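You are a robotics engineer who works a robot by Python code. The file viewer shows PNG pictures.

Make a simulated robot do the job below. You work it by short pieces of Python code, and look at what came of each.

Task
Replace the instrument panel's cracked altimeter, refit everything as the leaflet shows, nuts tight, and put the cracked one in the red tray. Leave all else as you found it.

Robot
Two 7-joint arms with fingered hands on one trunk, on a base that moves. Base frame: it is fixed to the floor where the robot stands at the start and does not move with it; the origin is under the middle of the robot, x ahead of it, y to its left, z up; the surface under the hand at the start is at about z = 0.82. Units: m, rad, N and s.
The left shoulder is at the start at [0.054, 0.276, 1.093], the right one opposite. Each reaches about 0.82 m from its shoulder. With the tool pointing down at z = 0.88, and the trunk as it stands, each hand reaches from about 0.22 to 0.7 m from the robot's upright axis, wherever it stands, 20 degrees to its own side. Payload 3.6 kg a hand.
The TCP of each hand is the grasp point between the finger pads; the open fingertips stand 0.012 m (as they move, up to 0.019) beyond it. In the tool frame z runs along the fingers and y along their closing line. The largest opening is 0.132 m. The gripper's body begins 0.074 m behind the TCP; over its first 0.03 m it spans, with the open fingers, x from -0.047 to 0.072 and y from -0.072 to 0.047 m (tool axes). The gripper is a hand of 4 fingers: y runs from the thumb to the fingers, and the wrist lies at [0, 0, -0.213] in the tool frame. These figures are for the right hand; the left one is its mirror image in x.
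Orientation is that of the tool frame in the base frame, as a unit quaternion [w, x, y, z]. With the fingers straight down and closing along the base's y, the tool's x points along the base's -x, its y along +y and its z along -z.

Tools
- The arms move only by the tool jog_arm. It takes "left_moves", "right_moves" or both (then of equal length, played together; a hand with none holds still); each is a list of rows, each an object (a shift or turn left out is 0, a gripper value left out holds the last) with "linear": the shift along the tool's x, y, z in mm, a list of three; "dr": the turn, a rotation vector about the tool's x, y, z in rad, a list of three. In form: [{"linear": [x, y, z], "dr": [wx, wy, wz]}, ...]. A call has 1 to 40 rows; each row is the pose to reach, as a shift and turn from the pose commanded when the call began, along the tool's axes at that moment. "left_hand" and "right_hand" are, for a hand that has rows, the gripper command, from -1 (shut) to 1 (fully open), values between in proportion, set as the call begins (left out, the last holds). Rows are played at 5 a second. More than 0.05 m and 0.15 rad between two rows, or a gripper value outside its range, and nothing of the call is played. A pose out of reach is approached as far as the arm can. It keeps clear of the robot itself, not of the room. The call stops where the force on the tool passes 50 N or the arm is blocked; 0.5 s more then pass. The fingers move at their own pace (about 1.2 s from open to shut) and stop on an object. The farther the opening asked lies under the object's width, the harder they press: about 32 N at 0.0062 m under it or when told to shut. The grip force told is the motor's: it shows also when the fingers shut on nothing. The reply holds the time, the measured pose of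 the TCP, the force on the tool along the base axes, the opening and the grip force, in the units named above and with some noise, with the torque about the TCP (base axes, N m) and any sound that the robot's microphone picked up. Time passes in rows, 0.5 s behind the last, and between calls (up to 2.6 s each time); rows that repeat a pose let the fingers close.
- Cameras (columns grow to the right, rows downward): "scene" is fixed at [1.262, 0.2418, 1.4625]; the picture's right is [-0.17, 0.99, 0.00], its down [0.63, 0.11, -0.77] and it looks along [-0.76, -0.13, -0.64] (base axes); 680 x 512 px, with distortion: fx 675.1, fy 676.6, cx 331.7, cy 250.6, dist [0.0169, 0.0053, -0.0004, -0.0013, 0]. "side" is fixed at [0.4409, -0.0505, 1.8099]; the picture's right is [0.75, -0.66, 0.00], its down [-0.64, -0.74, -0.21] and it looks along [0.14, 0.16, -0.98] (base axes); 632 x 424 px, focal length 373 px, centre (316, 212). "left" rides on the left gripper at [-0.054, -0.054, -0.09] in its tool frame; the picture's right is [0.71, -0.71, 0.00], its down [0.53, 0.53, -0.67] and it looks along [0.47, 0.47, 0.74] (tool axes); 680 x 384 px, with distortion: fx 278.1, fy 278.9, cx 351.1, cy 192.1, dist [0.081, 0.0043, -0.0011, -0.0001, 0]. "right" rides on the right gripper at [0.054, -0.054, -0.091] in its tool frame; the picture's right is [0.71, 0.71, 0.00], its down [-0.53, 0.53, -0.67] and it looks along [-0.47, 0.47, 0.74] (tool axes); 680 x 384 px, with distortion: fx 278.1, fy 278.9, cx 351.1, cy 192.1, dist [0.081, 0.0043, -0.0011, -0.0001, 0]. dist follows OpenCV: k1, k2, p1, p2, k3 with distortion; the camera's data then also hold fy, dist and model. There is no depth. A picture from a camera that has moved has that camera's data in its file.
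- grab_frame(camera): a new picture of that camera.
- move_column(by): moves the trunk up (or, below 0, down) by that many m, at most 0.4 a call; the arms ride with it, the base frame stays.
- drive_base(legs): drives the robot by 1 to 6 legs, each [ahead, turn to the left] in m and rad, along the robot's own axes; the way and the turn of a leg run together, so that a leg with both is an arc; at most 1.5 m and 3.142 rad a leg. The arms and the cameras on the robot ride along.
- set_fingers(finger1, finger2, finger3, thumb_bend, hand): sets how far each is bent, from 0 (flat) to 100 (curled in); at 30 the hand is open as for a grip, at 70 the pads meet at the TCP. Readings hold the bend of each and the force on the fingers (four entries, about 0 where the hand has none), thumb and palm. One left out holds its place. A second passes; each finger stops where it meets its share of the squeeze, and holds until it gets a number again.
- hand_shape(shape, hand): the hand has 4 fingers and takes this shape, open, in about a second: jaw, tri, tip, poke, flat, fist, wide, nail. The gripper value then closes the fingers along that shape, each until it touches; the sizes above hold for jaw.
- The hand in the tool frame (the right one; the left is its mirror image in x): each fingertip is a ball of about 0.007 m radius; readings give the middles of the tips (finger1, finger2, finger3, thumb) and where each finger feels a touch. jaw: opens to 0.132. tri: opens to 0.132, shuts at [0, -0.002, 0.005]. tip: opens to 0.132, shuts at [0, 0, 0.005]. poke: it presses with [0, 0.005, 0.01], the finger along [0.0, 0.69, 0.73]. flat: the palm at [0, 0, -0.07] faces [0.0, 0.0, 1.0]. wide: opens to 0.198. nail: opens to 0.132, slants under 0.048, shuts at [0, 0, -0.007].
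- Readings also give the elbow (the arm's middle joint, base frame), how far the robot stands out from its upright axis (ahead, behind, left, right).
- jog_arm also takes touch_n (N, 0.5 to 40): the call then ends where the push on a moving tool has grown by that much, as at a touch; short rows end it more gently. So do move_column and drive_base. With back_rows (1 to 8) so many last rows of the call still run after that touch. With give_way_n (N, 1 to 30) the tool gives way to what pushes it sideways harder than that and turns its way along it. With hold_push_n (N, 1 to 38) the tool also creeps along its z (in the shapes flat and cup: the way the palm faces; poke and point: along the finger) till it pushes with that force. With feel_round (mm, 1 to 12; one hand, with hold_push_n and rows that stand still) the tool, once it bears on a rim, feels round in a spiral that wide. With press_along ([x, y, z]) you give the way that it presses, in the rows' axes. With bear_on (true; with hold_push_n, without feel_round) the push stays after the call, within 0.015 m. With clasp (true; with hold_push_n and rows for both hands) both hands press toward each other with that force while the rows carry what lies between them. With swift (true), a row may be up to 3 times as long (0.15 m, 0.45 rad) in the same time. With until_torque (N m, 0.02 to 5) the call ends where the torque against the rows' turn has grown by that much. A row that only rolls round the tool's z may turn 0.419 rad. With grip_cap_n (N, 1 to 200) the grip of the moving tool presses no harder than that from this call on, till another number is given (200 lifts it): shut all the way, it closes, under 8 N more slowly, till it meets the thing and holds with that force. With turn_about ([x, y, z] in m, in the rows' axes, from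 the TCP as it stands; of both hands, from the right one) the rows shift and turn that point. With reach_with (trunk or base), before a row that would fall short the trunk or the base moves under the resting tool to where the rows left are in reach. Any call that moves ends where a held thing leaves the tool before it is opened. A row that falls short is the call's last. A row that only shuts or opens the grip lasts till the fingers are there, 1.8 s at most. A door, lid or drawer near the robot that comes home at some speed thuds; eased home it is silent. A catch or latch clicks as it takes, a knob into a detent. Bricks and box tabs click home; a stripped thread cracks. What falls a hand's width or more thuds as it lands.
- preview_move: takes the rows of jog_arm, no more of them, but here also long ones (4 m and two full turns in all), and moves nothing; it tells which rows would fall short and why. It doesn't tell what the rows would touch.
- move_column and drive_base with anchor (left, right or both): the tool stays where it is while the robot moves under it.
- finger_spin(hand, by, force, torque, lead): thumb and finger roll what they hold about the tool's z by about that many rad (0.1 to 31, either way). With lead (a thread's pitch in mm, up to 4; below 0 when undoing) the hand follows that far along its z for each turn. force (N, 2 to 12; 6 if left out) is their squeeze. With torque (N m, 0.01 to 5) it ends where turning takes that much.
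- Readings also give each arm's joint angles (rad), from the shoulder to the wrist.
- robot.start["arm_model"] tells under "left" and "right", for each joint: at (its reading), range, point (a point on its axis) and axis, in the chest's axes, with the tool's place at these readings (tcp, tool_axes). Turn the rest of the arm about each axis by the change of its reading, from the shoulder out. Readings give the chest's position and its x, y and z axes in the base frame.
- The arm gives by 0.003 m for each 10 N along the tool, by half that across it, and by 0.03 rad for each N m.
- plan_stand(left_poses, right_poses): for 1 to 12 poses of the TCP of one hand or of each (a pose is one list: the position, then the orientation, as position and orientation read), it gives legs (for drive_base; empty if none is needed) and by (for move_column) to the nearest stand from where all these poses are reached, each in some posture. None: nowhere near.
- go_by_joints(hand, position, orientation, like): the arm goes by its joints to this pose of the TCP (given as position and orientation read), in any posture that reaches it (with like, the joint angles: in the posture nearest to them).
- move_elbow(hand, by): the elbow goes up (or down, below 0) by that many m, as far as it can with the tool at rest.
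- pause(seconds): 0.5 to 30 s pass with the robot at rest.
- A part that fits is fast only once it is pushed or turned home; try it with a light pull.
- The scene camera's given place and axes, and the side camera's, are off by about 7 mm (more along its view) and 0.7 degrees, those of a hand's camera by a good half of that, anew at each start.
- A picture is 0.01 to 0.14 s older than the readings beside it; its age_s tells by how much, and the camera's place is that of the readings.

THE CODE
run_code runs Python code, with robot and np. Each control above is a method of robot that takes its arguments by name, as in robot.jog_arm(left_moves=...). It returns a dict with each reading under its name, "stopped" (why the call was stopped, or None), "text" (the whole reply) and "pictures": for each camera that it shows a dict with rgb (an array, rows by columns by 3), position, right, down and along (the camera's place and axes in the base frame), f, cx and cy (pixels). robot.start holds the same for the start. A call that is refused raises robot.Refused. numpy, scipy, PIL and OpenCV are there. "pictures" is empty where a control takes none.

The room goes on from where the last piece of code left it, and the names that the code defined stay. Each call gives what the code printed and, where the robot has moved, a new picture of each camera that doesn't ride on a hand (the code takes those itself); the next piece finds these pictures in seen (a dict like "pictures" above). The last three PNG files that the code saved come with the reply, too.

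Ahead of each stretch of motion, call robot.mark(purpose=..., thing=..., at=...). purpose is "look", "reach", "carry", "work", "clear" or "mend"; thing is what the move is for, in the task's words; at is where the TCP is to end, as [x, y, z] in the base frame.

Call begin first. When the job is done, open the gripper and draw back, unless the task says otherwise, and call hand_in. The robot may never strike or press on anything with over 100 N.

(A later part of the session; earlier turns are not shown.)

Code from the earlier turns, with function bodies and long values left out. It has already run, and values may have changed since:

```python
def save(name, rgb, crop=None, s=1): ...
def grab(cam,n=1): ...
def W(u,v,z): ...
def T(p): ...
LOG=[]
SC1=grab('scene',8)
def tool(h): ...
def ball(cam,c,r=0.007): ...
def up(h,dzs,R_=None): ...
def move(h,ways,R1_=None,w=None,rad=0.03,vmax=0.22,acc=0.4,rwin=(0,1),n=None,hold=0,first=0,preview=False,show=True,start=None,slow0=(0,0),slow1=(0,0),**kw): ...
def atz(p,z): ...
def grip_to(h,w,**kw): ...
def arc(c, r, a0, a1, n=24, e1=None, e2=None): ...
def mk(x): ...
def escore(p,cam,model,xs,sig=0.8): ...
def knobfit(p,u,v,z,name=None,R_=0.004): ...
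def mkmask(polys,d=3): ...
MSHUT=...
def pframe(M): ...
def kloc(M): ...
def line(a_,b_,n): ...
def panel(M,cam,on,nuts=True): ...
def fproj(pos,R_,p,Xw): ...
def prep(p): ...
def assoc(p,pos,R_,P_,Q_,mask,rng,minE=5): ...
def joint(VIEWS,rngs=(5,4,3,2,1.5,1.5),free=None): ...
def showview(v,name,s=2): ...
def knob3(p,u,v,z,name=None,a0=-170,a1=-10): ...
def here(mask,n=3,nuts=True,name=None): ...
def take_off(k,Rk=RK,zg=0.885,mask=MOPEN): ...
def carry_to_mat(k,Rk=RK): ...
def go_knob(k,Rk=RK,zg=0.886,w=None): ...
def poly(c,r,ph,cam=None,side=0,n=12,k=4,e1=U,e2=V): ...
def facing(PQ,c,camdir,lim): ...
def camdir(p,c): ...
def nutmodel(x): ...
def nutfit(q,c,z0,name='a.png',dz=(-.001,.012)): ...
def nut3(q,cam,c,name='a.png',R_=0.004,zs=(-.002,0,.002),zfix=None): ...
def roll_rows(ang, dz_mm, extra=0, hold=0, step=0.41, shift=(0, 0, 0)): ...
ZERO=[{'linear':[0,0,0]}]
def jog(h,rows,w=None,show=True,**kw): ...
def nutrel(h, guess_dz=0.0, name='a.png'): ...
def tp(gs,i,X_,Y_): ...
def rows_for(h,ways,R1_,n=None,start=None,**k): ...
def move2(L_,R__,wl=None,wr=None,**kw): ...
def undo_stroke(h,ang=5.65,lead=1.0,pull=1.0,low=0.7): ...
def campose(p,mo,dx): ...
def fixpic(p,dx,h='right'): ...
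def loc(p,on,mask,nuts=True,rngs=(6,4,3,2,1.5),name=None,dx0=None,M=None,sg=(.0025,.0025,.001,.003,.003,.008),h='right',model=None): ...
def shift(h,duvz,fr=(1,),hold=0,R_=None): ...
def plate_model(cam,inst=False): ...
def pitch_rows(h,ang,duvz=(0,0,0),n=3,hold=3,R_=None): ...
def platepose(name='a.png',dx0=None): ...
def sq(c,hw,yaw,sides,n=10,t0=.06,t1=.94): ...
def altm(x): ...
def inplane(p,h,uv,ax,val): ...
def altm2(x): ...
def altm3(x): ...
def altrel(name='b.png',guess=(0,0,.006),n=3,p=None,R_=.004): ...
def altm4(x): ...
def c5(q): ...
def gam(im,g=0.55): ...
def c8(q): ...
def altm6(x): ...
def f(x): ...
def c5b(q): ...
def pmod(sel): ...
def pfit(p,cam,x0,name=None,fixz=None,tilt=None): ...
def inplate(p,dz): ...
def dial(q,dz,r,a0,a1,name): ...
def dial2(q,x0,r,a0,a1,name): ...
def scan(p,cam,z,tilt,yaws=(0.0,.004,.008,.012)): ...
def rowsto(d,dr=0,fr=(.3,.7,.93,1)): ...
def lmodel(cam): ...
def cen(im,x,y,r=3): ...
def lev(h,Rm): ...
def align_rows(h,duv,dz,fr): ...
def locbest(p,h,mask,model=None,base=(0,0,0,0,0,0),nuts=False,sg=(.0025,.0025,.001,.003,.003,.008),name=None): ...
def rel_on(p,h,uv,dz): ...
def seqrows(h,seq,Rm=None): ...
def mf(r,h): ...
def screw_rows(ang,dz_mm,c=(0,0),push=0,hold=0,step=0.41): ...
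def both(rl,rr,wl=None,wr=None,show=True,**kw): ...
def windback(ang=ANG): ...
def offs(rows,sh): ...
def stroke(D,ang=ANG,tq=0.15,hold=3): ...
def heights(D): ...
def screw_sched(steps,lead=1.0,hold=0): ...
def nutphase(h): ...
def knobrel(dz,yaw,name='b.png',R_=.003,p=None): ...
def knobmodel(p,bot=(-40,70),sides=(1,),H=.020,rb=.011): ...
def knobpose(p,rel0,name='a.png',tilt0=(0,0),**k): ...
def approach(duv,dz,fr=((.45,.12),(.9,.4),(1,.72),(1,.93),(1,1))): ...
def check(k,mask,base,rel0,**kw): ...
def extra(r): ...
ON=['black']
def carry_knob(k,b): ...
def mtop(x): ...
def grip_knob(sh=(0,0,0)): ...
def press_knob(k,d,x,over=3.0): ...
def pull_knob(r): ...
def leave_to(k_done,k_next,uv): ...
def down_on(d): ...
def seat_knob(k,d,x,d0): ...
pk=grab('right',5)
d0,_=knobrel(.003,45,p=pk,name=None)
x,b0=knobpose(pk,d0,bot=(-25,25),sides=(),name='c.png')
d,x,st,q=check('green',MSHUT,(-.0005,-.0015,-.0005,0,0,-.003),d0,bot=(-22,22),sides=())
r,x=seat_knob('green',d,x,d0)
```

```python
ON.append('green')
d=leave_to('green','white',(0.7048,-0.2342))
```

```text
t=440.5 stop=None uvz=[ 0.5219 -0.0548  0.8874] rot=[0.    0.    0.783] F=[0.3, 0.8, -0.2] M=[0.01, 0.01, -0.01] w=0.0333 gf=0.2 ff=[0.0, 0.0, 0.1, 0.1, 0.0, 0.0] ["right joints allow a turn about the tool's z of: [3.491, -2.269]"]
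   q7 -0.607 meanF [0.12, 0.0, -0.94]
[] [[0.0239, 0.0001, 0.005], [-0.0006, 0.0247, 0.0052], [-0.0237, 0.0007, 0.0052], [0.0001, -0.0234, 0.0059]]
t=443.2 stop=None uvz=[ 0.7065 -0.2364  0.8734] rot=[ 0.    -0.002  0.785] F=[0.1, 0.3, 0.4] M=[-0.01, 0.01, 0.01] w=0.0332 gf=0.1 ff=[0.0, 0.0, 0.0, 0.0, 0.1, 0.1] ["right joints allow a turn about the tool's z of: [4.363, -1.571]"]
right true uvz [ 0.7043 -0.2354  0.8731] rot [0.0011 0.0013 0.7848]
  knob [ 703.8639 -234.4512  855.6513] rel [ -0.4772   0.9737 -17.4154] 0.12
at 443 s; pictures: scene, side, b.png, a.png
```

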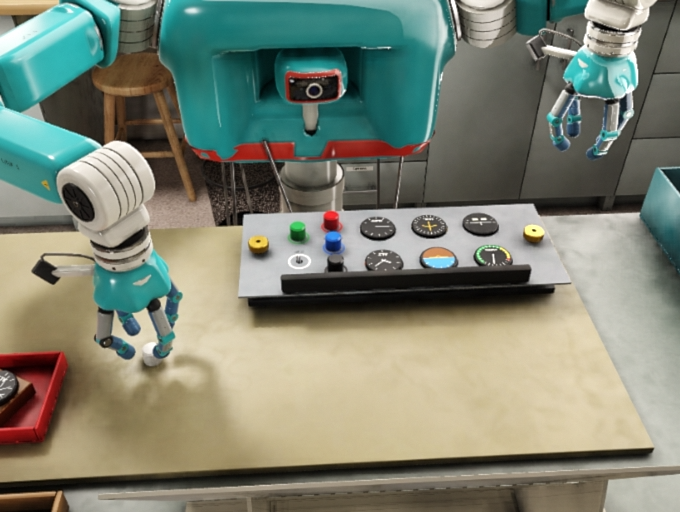

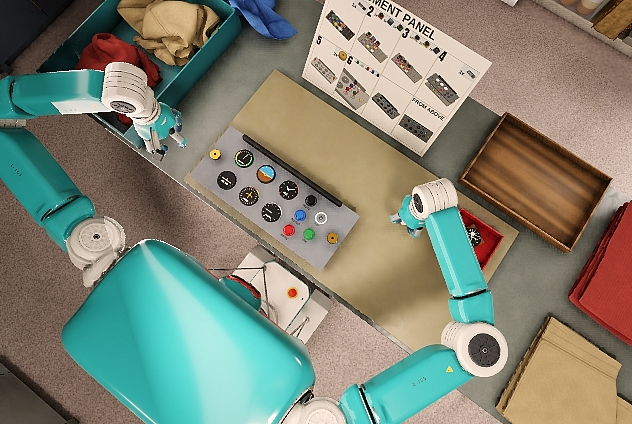

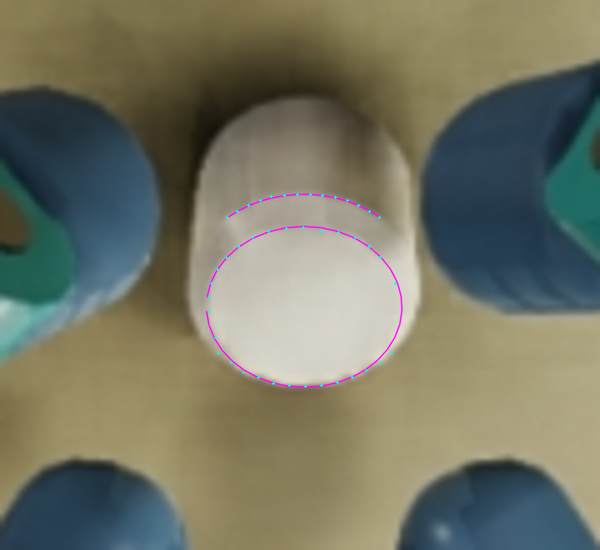

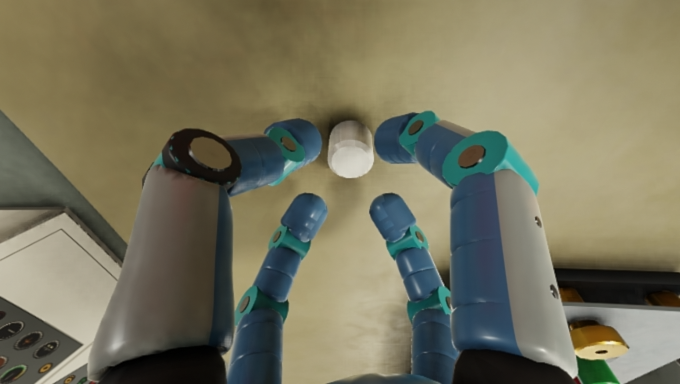

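```python
def grip_knob(sh=(0,0,0)):
    r=jog('right',seqrows('right',[sh]*4),w=0.0,grip_cap_n=15); print(r['right_fingertips'])
    assert min(r['right_finger forces'][:3]+[r['right_finger forces'][4]])>4 and 0.013<r['right_grip_width']<0.024
    pk=grab('right',5); d,_=knobrel(.004,45,p=pk,name=None); x,b=knobpose(pk,d,bot=(-25,25),sides=(),name='c.png'); return d,b,x[3:]
d2=down_on(np.array([-0.5,1.5,-18.7]))
sh=np.r_[d2[:2]*(np.hypot(*d2[:2])>0.9),0]
d0,b0,tl=grip_knob(sh)
assert np.abs(tl).max()<0.06 and np.abs(d0[:2]).max()<2.5
OFF=np.array([0.0008,0.0010,0.001])
r=carry_knob('white',b0)
d,x,st,q=check('white',MSHUT,(-.0005,-.0015,-.0005,0,0,-.003),d0,bot=(-22,22),sides=())
```

```text
t=444.3 stop=None uvz=[ 0.7038 -0.2336  0.8507] rot=[0.    0.    0.784] F=[-0.3, 0.6, 0.4] M=[-0.02, 0.02, 0.01] w=0.0332 gf=0.1 ff=[0.1, 0.1, 0.0, 0.1, 0.1, 0.1] ["right joints allow a turn about the tool's z of: [4.363, -1.571]"]
   q7 -1.414 meanF None
  knob [ 705.3667 -233.9237  854.2296] rel [ 1.7887 -1.2396  4.1425] 0.12
t=445.6 stop=None uvz=[ 0.7048 -0.2355  0.8504] rot=[0.    0.    0.784] F=[0.3, 0.1, -0.3] M=[-0.01, -0.01, 0.03] w=0.0149 gf=10.4 ff=[9.9, 9.6, 9.3, 0.0, 10.2, 0.0] ["right joints allow a turn about the tool's z of: [4.363, -1.571]"]
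   q7 -1.422 meanF [0.23, -0.07, 0.23]
[[0.0144, -0.0001, 0.0052], [-0.0003, 0.0151, 0.0057], [-0.0155, -0.0005, 0.0043], [-0.0009, -0.0123, 0.0053]]
  knob [ 705.3349 -234.3149  855.0102] rel [0.1024 0.8394 4.7126] 0.17
  knob top rel [0.0919 0.8504 4.6856] tilt [0.011  0.0362] bottom rel [ -0.6325   1.0703 -15.3001] 0.08
t=448.7 stop=None uvz=[ 0.5752 -0.0552  0.8971] rot=[0.    0.    0.784] F=[-0.3, -0.1, -0.2] M=[0.01, 0.04, 0.01] w=0.0152 gf=10.7 ff=[9.6, 9.9, 9.2, 0.1, 10.3, 0.0] ["right joints allow a turn about the tool's z of: [3.84, -2.094]"]
right true uvz [ 0.5739 -0.0543  0.897 ] rot [-0.0009 -0.0008  0.7844]
  located right [573.0184 -57.2912 897.5245] zaxis [ 0.0024  0.0008 -1.    ] dx [-1.4909 -3.1023  0.3609  1.5414 -1.4419 -7.0785] 117 0.15
  knob top rel [0.1792 1.0692 4.5909] tilt [0.0018 0.0078] bottom rel [  0.0239   1.1053 -15.4085] 0.11
  knob top z 902.12 shaft tip - knob bottom [-0.5751  1.0945 -4.016 ]
at 449 s; pictures: scene, side, c.png, b.png, a.png
```

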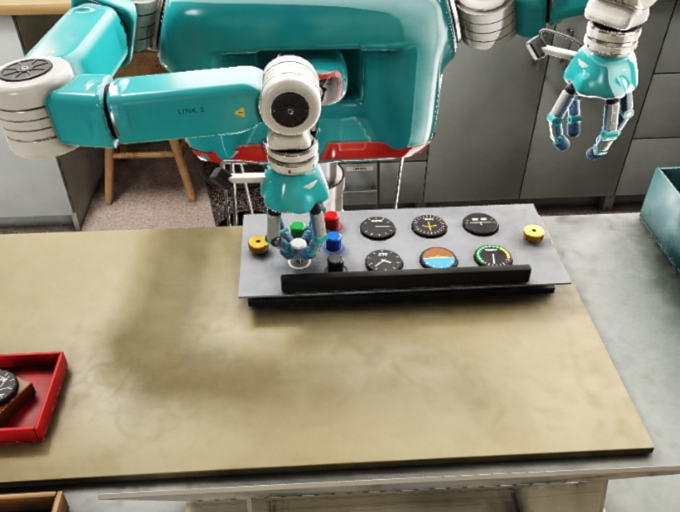

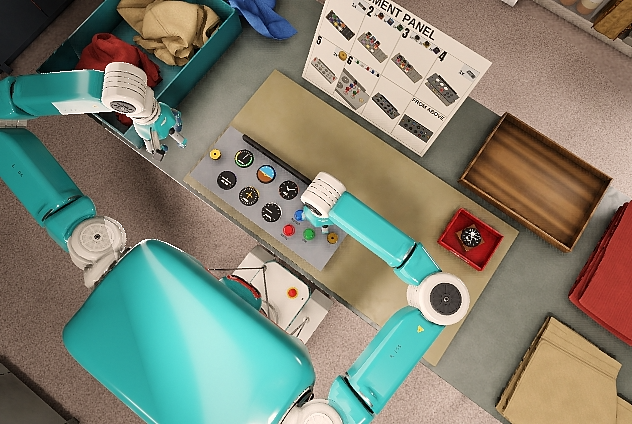

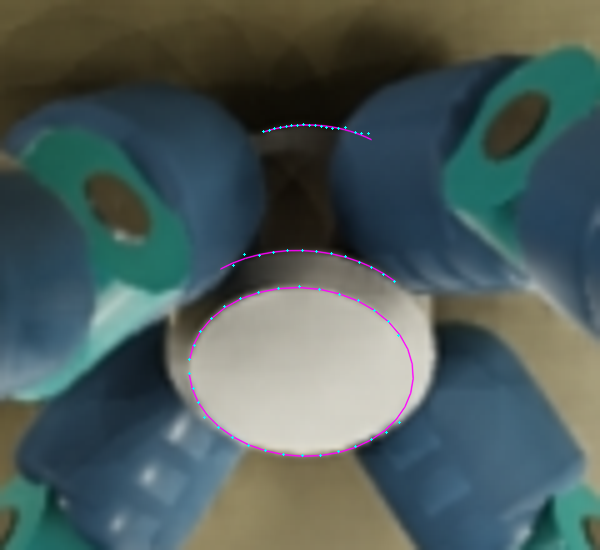

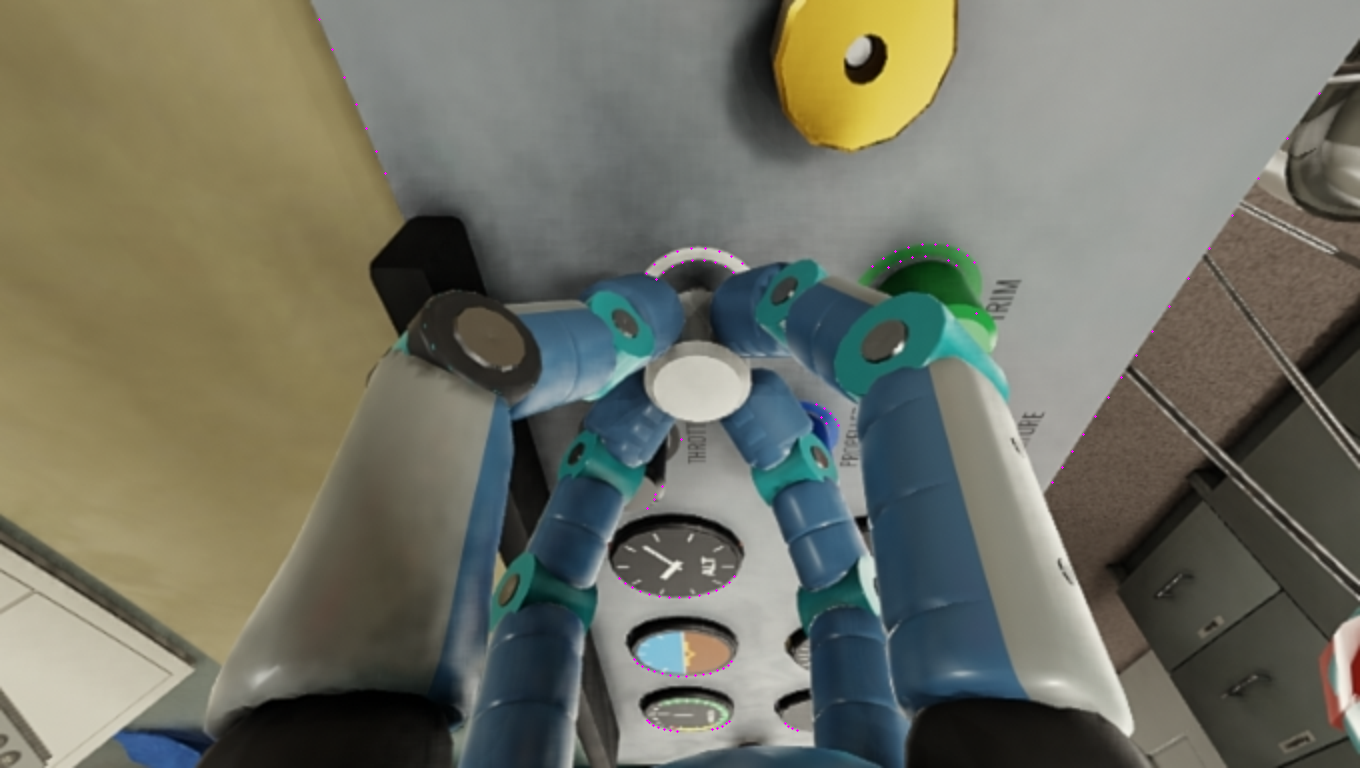

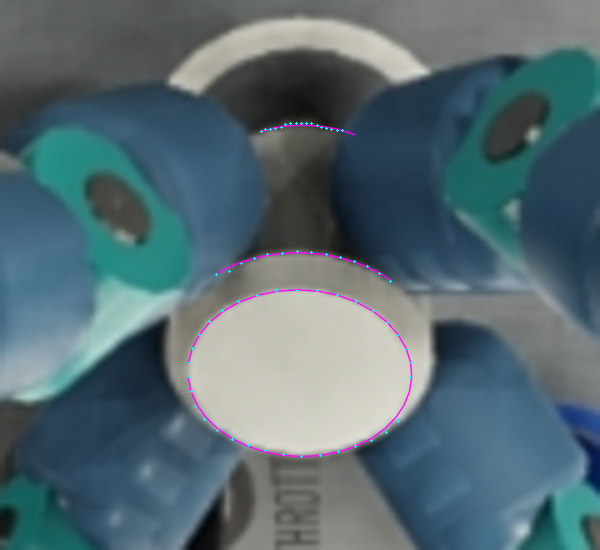

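```python
r,x=seat_knob('white',d-np.array([0,.3,0]),x,d0)
```

```text
t=451.6 stop=None uvz=[ 0.5738 -0.0555  0.885 ] rot=[ 0.    -0.004  0.783] F=[1.4, -2.6, 7.8] M=[0.01, -0.04, 0.0] w=0.016 gf=14.9 ff=[14.3, 14.5, 15.0, 0.0, 16.2, 0.0] ["right joints allow a turn about the tool's z of: [3.84, -2.094]", 'heard: snap']
   q7 -0.784 meanF [1.2, -2.23, 7.52]
['heard: snap'] [ 0.67 -2.44  7.52] [[0.0144, -0.0001, 0.0052], [-0.0006, 0.0157, 0.004], [-0.0155, -0.0005, 0.0043], [-0.0009, -0.0123, 0.0053]]
  located right [572.5845 -57.0786 885.1551] zaxis [ 0.0026  0.0029 -1.    ] dx [-1.5014 -1.4443 -0.0609  1.2864  1.814  -4.4584] 90 0.14
  knob top rel [-0.0134  1.0995  5.1064] tilt [0.0057 0.011 ] bottom rel [ -0.2341   1.2138 -14.8921] 0.09
  knob top z 890.26 shaft tip - knob bottom [0.1169 0.7734 7.837 ]
t=453.3 stop=None uvz=[ 0.574  -0.0541  0.8853] rot=[-0.     0.002  0.784] F=[-2.5, -0.4, -7.5] M=[-0.02, -0.01, 0.01] w=0.0161 gf=15.6 ff=[13.7, 14.2, 13.9, 0.1, 13.9, 0.0] ["right joints allow a turn about the tool's z of: [3.84, -2.094]"]
   q7 -0.785 meanF [-1.95, -0.36, -5.89]
[] [-1.98  0.08 -5.89]
  located right [572.7044 -57.0866 885.8648] zaxis [-0.0002  0.0012 -1.    ] dx [-1.4435 -0.9035 -0.3285  0.0291  0.1137 -5.8752] 90 0.13
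  knob top rel [-0.1808  1.2347  4.3298] tilt [0.0039 0.0064] bottom rel [ -0.3087   1.3132 -15.6696] 0.07
  knob top z 890.19 shaft tip - knob bottom [0.0715 0.6819 7.9048]
at 453 s; pictures: scene, side, b.png, a.png
```

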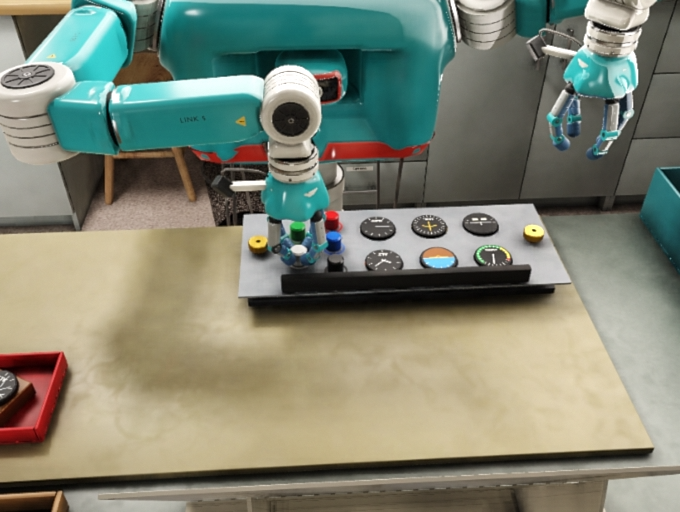

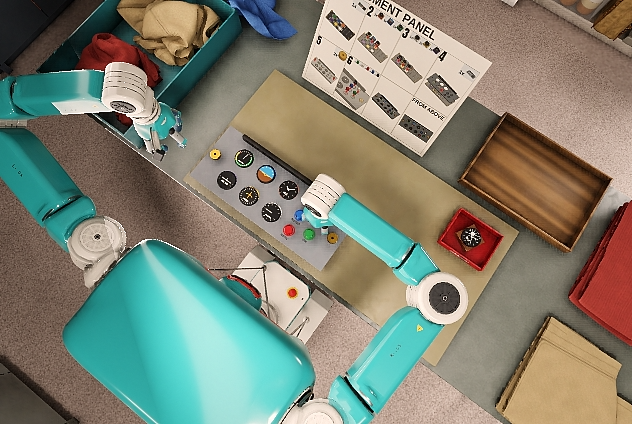

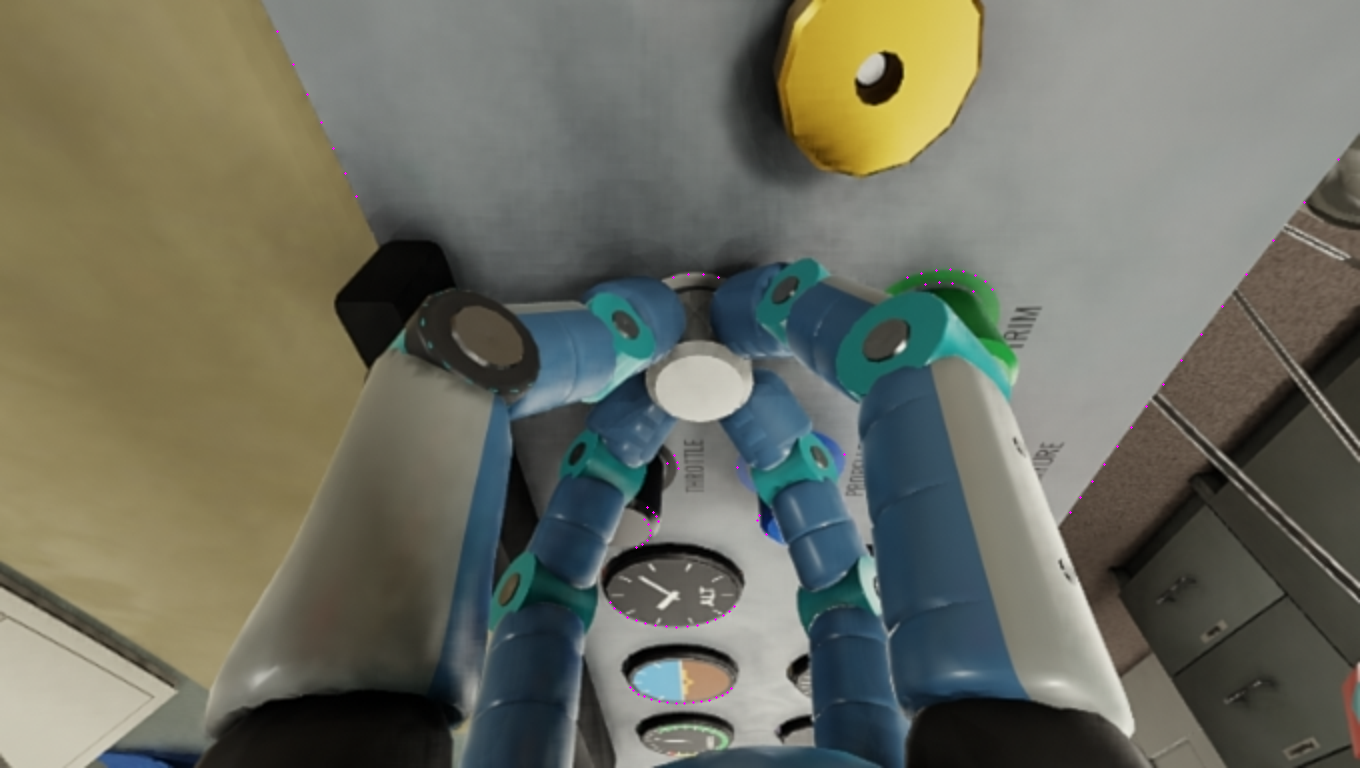

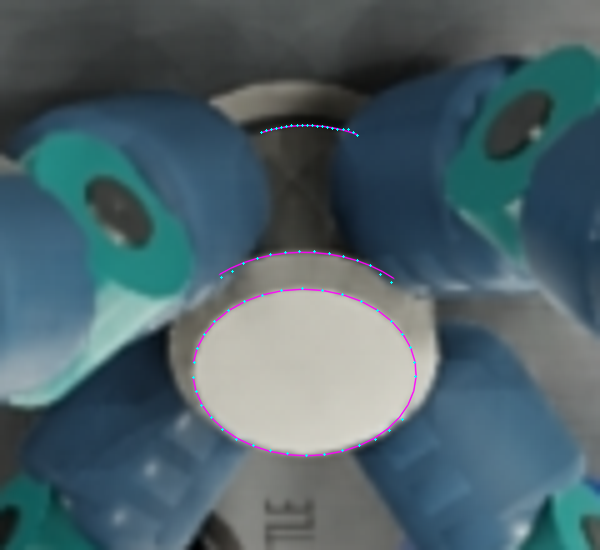

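```python
ON.append('white')
robot.mark(purpose='clear',thing='finished instrument panel',at=[float(x) for x in W(0.52,-0.27,1.0)])
r=jog('right',ZERO,w=0.034); print(extra(r))
p0=T(tool('right')[0])
r=move('right',[W(p0[0],p0[1],0.925),W(p0[0]-.005,p0[1]-.02,0.945)],None,rad=0.015,slow0=(0.012,0.07))
PF=grab('right',6)
Ls=([W(0.48,0.33,1.005)],None,dict()); Rs=([W(0.52,-0.27,1.0)],None,dict())
r=move2(Ls,Rs,wl=0.11,wr=0.11); print(extra(r))
SF=grab('scene',10); SDF=grab('side',10)
save('a.png',np.vstack([SF['rgb'][195:315,230:590],SC1['rgb'][195:315,230:590]]),crop=(0,0,360,240),s=4)
save('b.png',PF['rgb'],crop=(0,0,680,384),s=2)
save('c.png',SDF['rgb'],crop=(170,110,520,300),s=4)
```

```text
t=454.8 stop=None uvz=[ 0.5739 -0.0548  0.8849] rot=[-0.     0.002  0.784] F=[-0.3, 0.1, -0.5] M=[0.02, -0.03, -0.01] w=0.0331 gf=0.1 ff=[0.0, 0.0, 0.0, 0.0, 0.0, 0.0] ["right joints allow a turn about the tool's z of: [3.84, -2.094]"]
   q7 -0.784 meanF [-0.01, -0.27, 0.73]
[]
t=456.2 stop=None uvz=[ 0.5683 -0.0742  0.9474] rot=[0.    0.    0.784] F=[0.3, -0.9, 0.1] M=[-0.01, -0.01, 0.01] w=0.0336 gf=0.1 ff=[0.0, 0.1, 0.0, 0.0, 0.1, 0.1] ["right joints allow a turn about the tool's z of: [3.84, -2.094]"]
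right true uvz [ 0.5677 -0.0729  0.9476] rot [ 0.0033 -0.0026  0.7852]
t=458.2 stop=None uvz=[0.4787 0.3304 1.0059] rot=[-0.003  0.006 -1.443] F=[-0.4, 0.2, 0.0] M=[-0.02, -0.01, 0.01] w=0.1068 gf=0.1 ff=[0.1, 0.1, 0.0, 0.0, 0.1, 0.1] ["left joints allow a turn about the tool's z of: [0.873, -5.061]", "right joints allow a turn about the tool's z of: [4.189, -2.094]"]
t=458.2 stop=None uvz=[ 0.5227 -0.2723  0.9996] rot=[-0.     0.002  0.784] F=[0.2, -0.3, 0.6] M=[0.04, 0.0, -0.01] w=0.1101 gf=0.0 ff=[0.0, 0.0, 0.0, 0.0, 0.0, 0.1] ["left joints allow a turn about the tool's z of: [0.873, -5.061]", "right joints allow a turn about the tool's z of: [4.189, -2.094]"]
[]
at 458 s; pictures: scene, side, a.png, b.png, c.png
```

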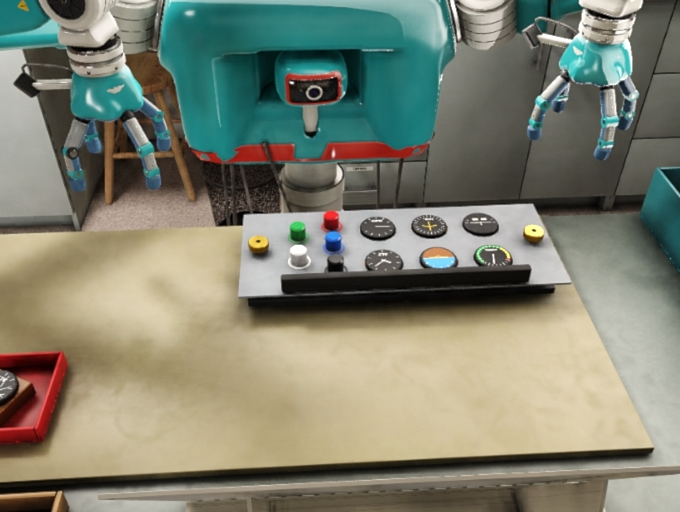

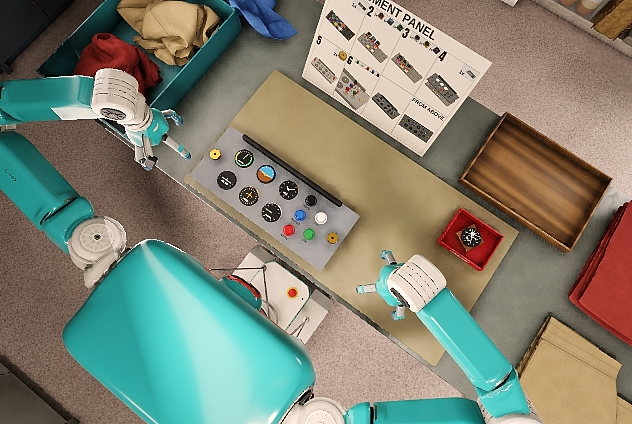

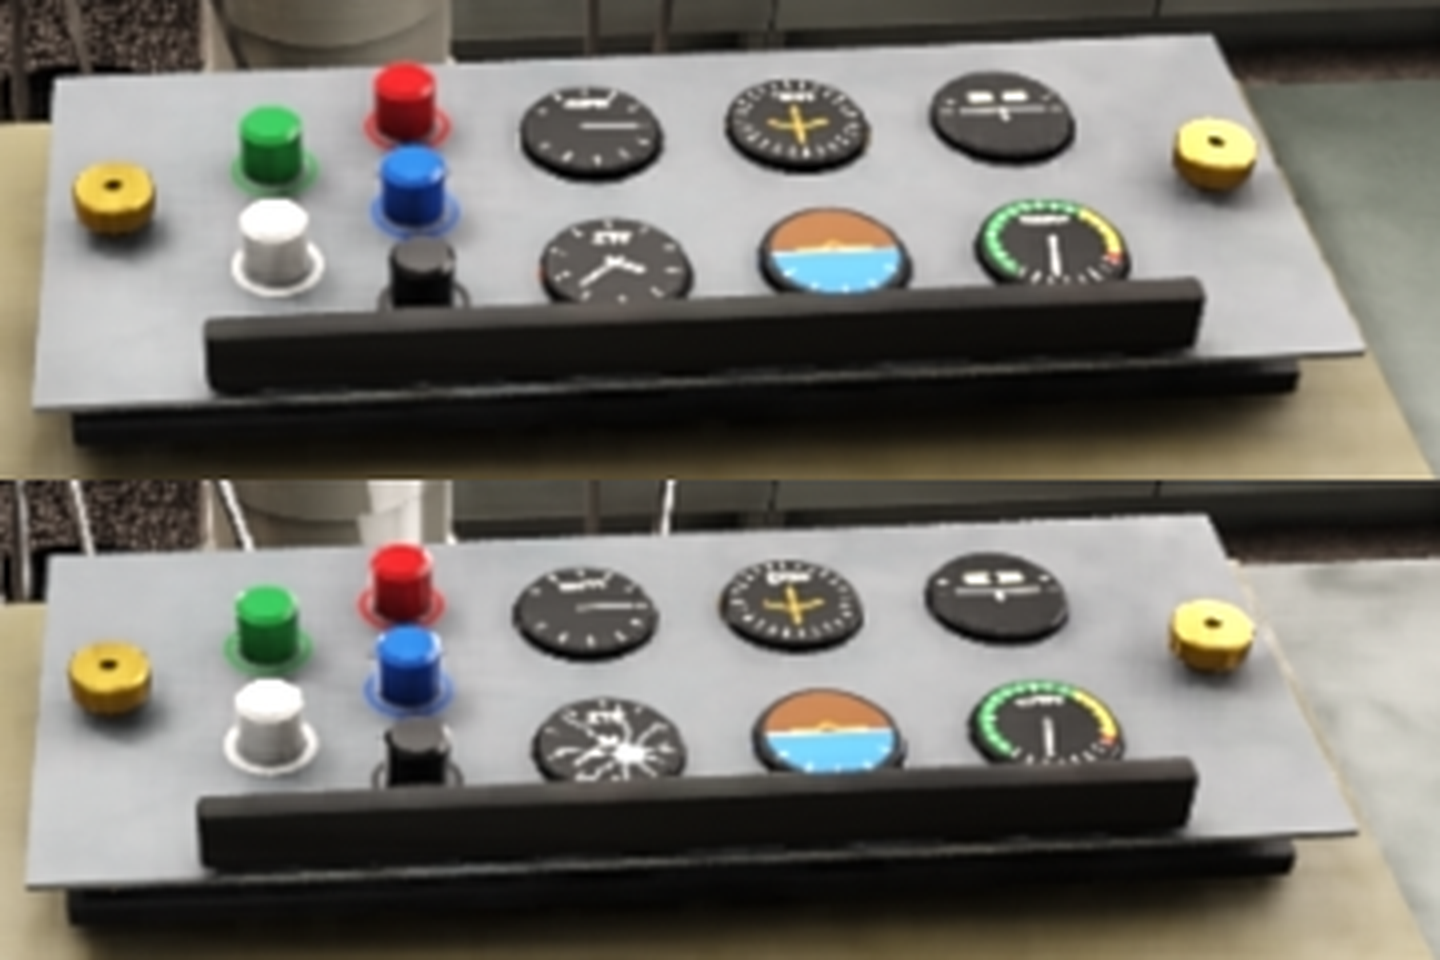

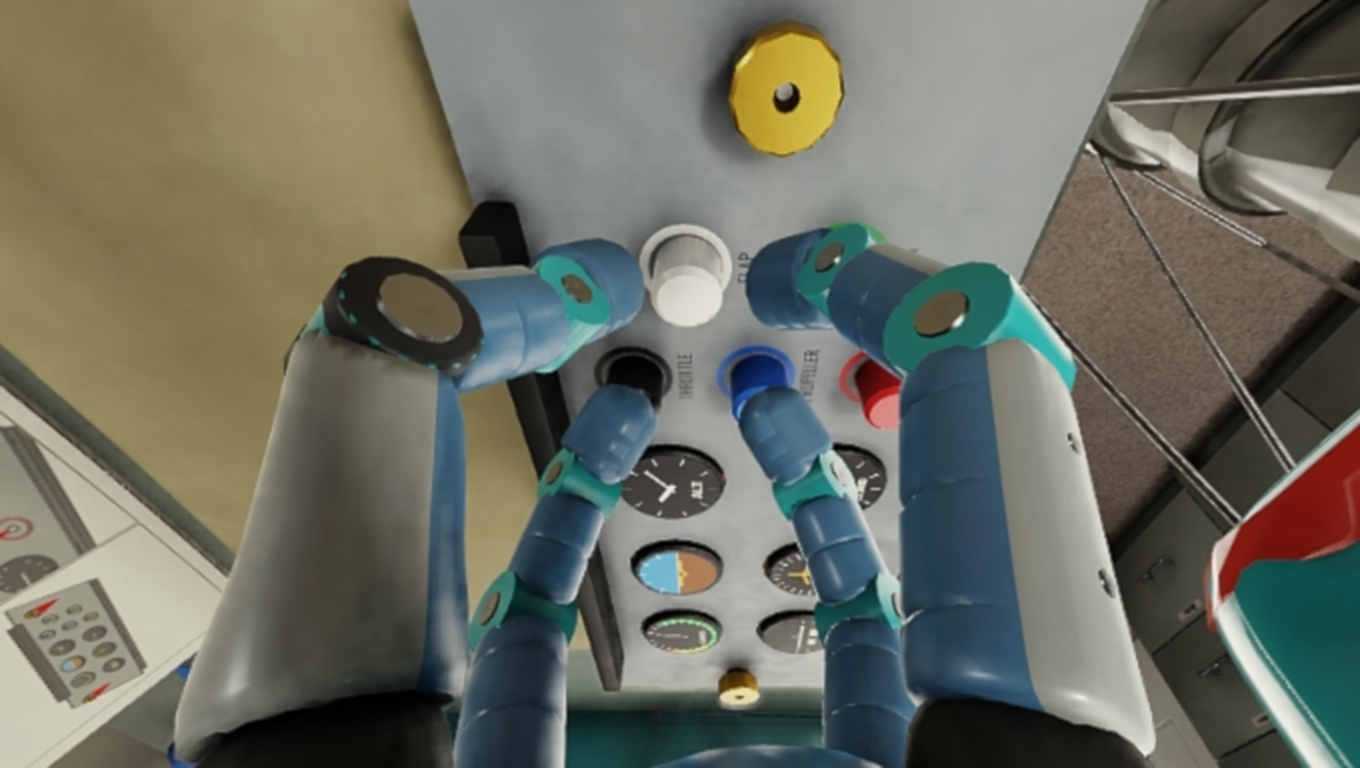

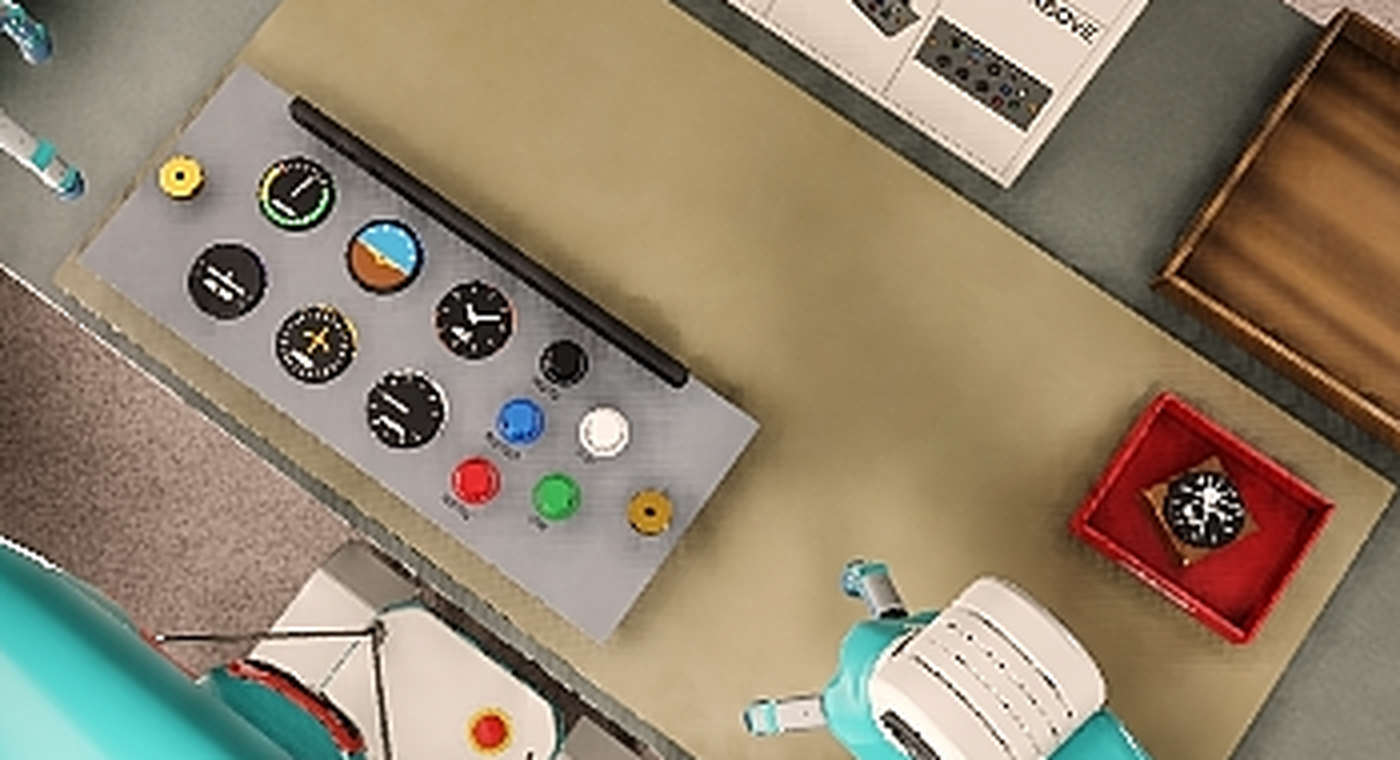

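```python
P0=robot.start['pictures']
save('a.png',np.vstack([P0['side']['rgb'],SDF['rgb']]),crop=(0,0,632,848),s=2)
save('b.png',np.hstack([P0['scene']['rgb'],SF['rgb']]))
```

```text
at 458 s; pictures: a.png, b.png
```

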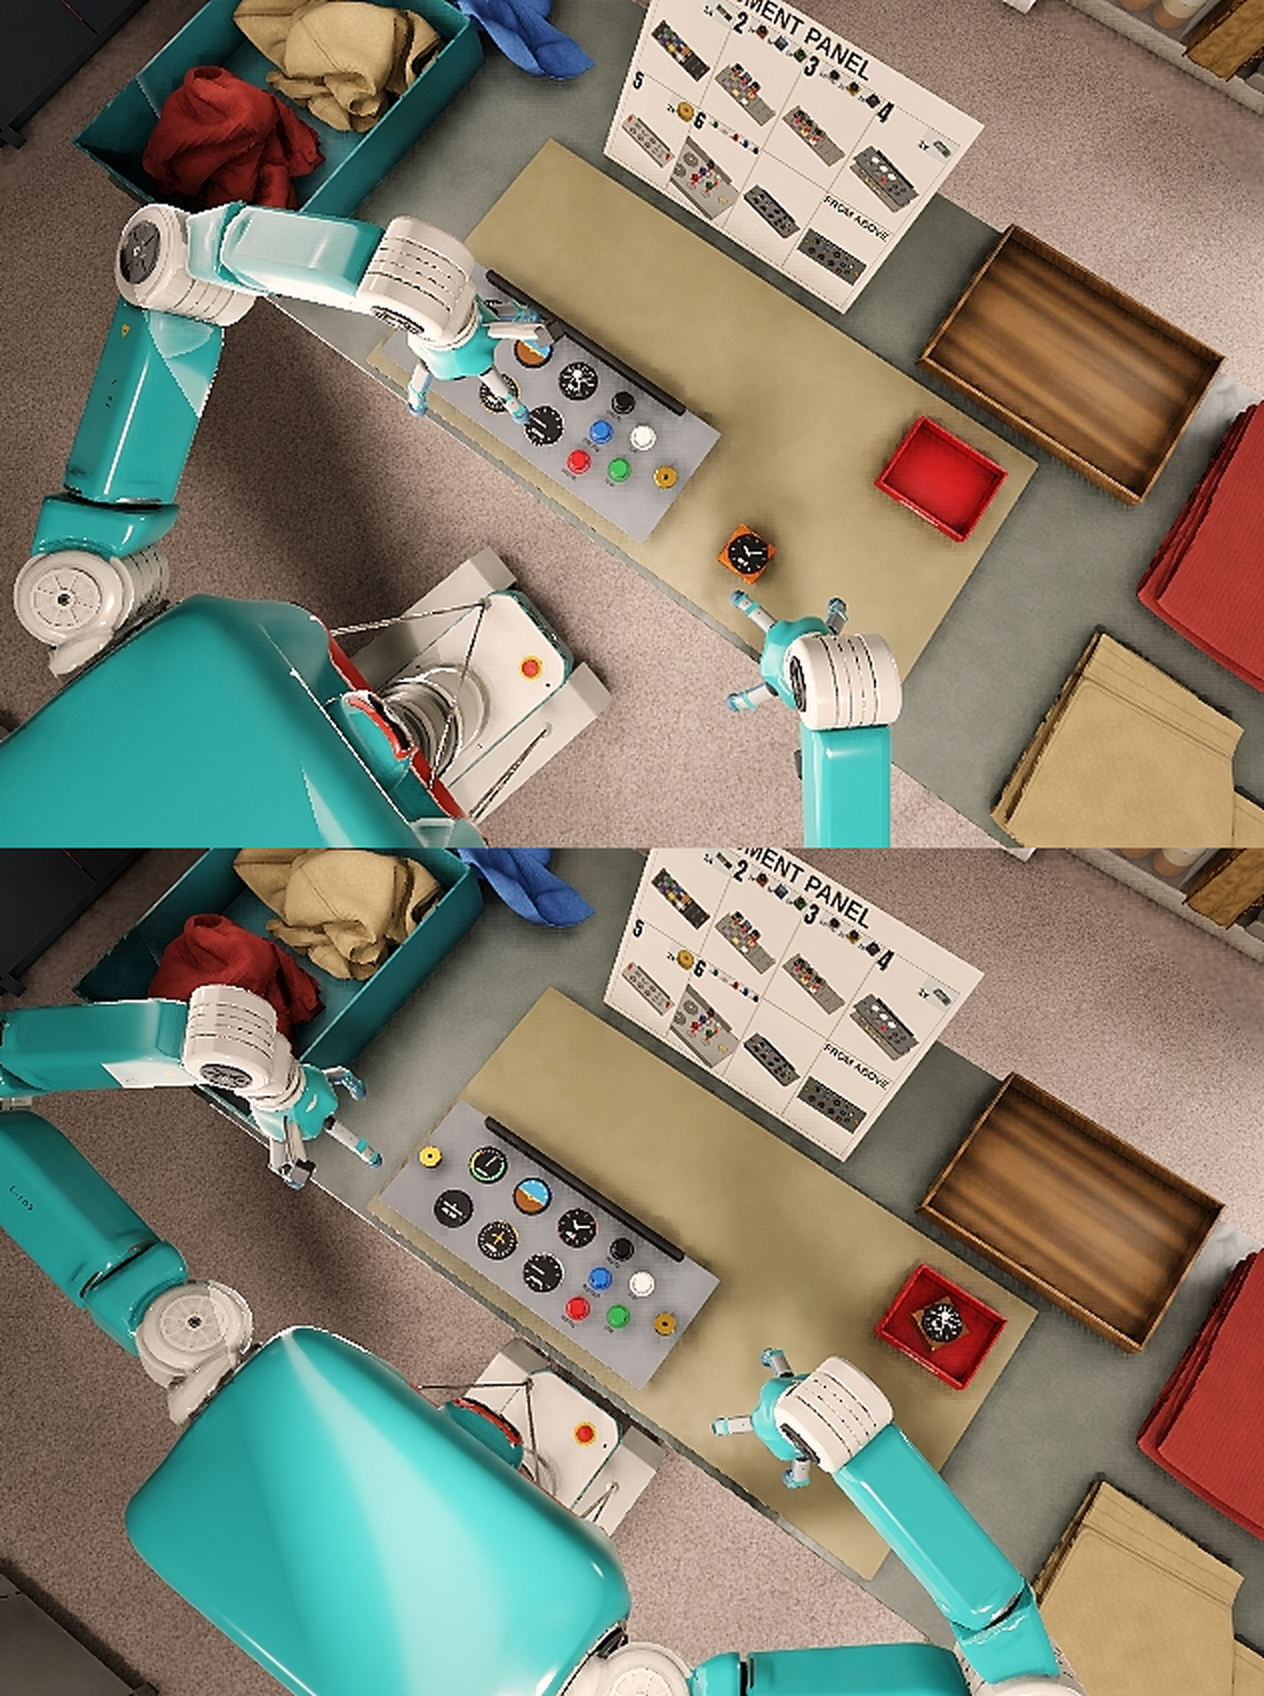

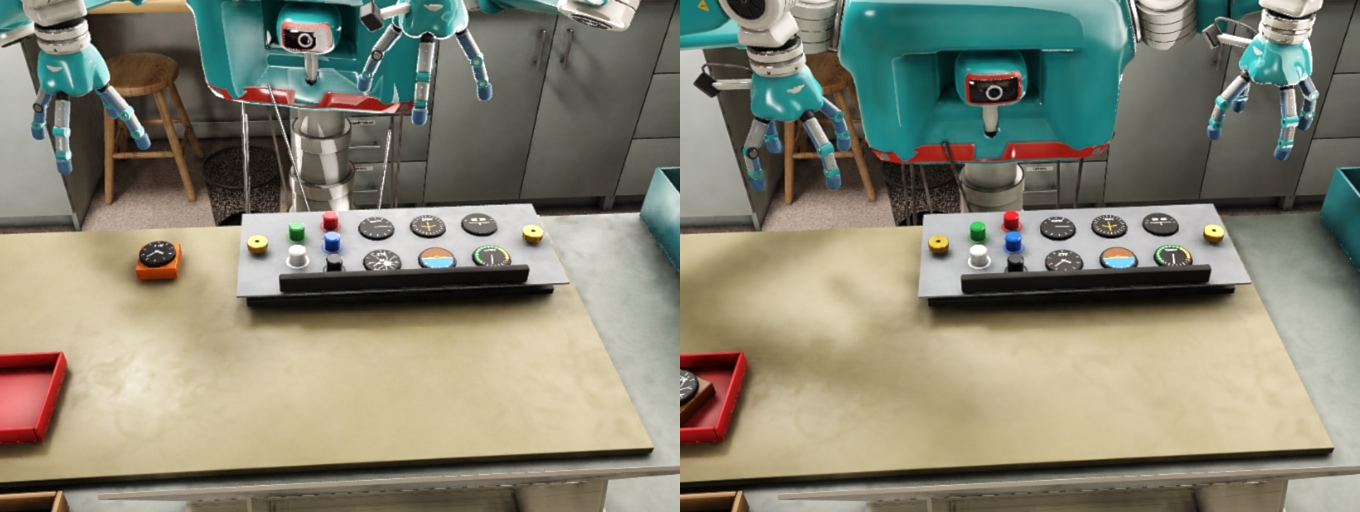

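Request:
hand_in()

```text
Handed in.
```

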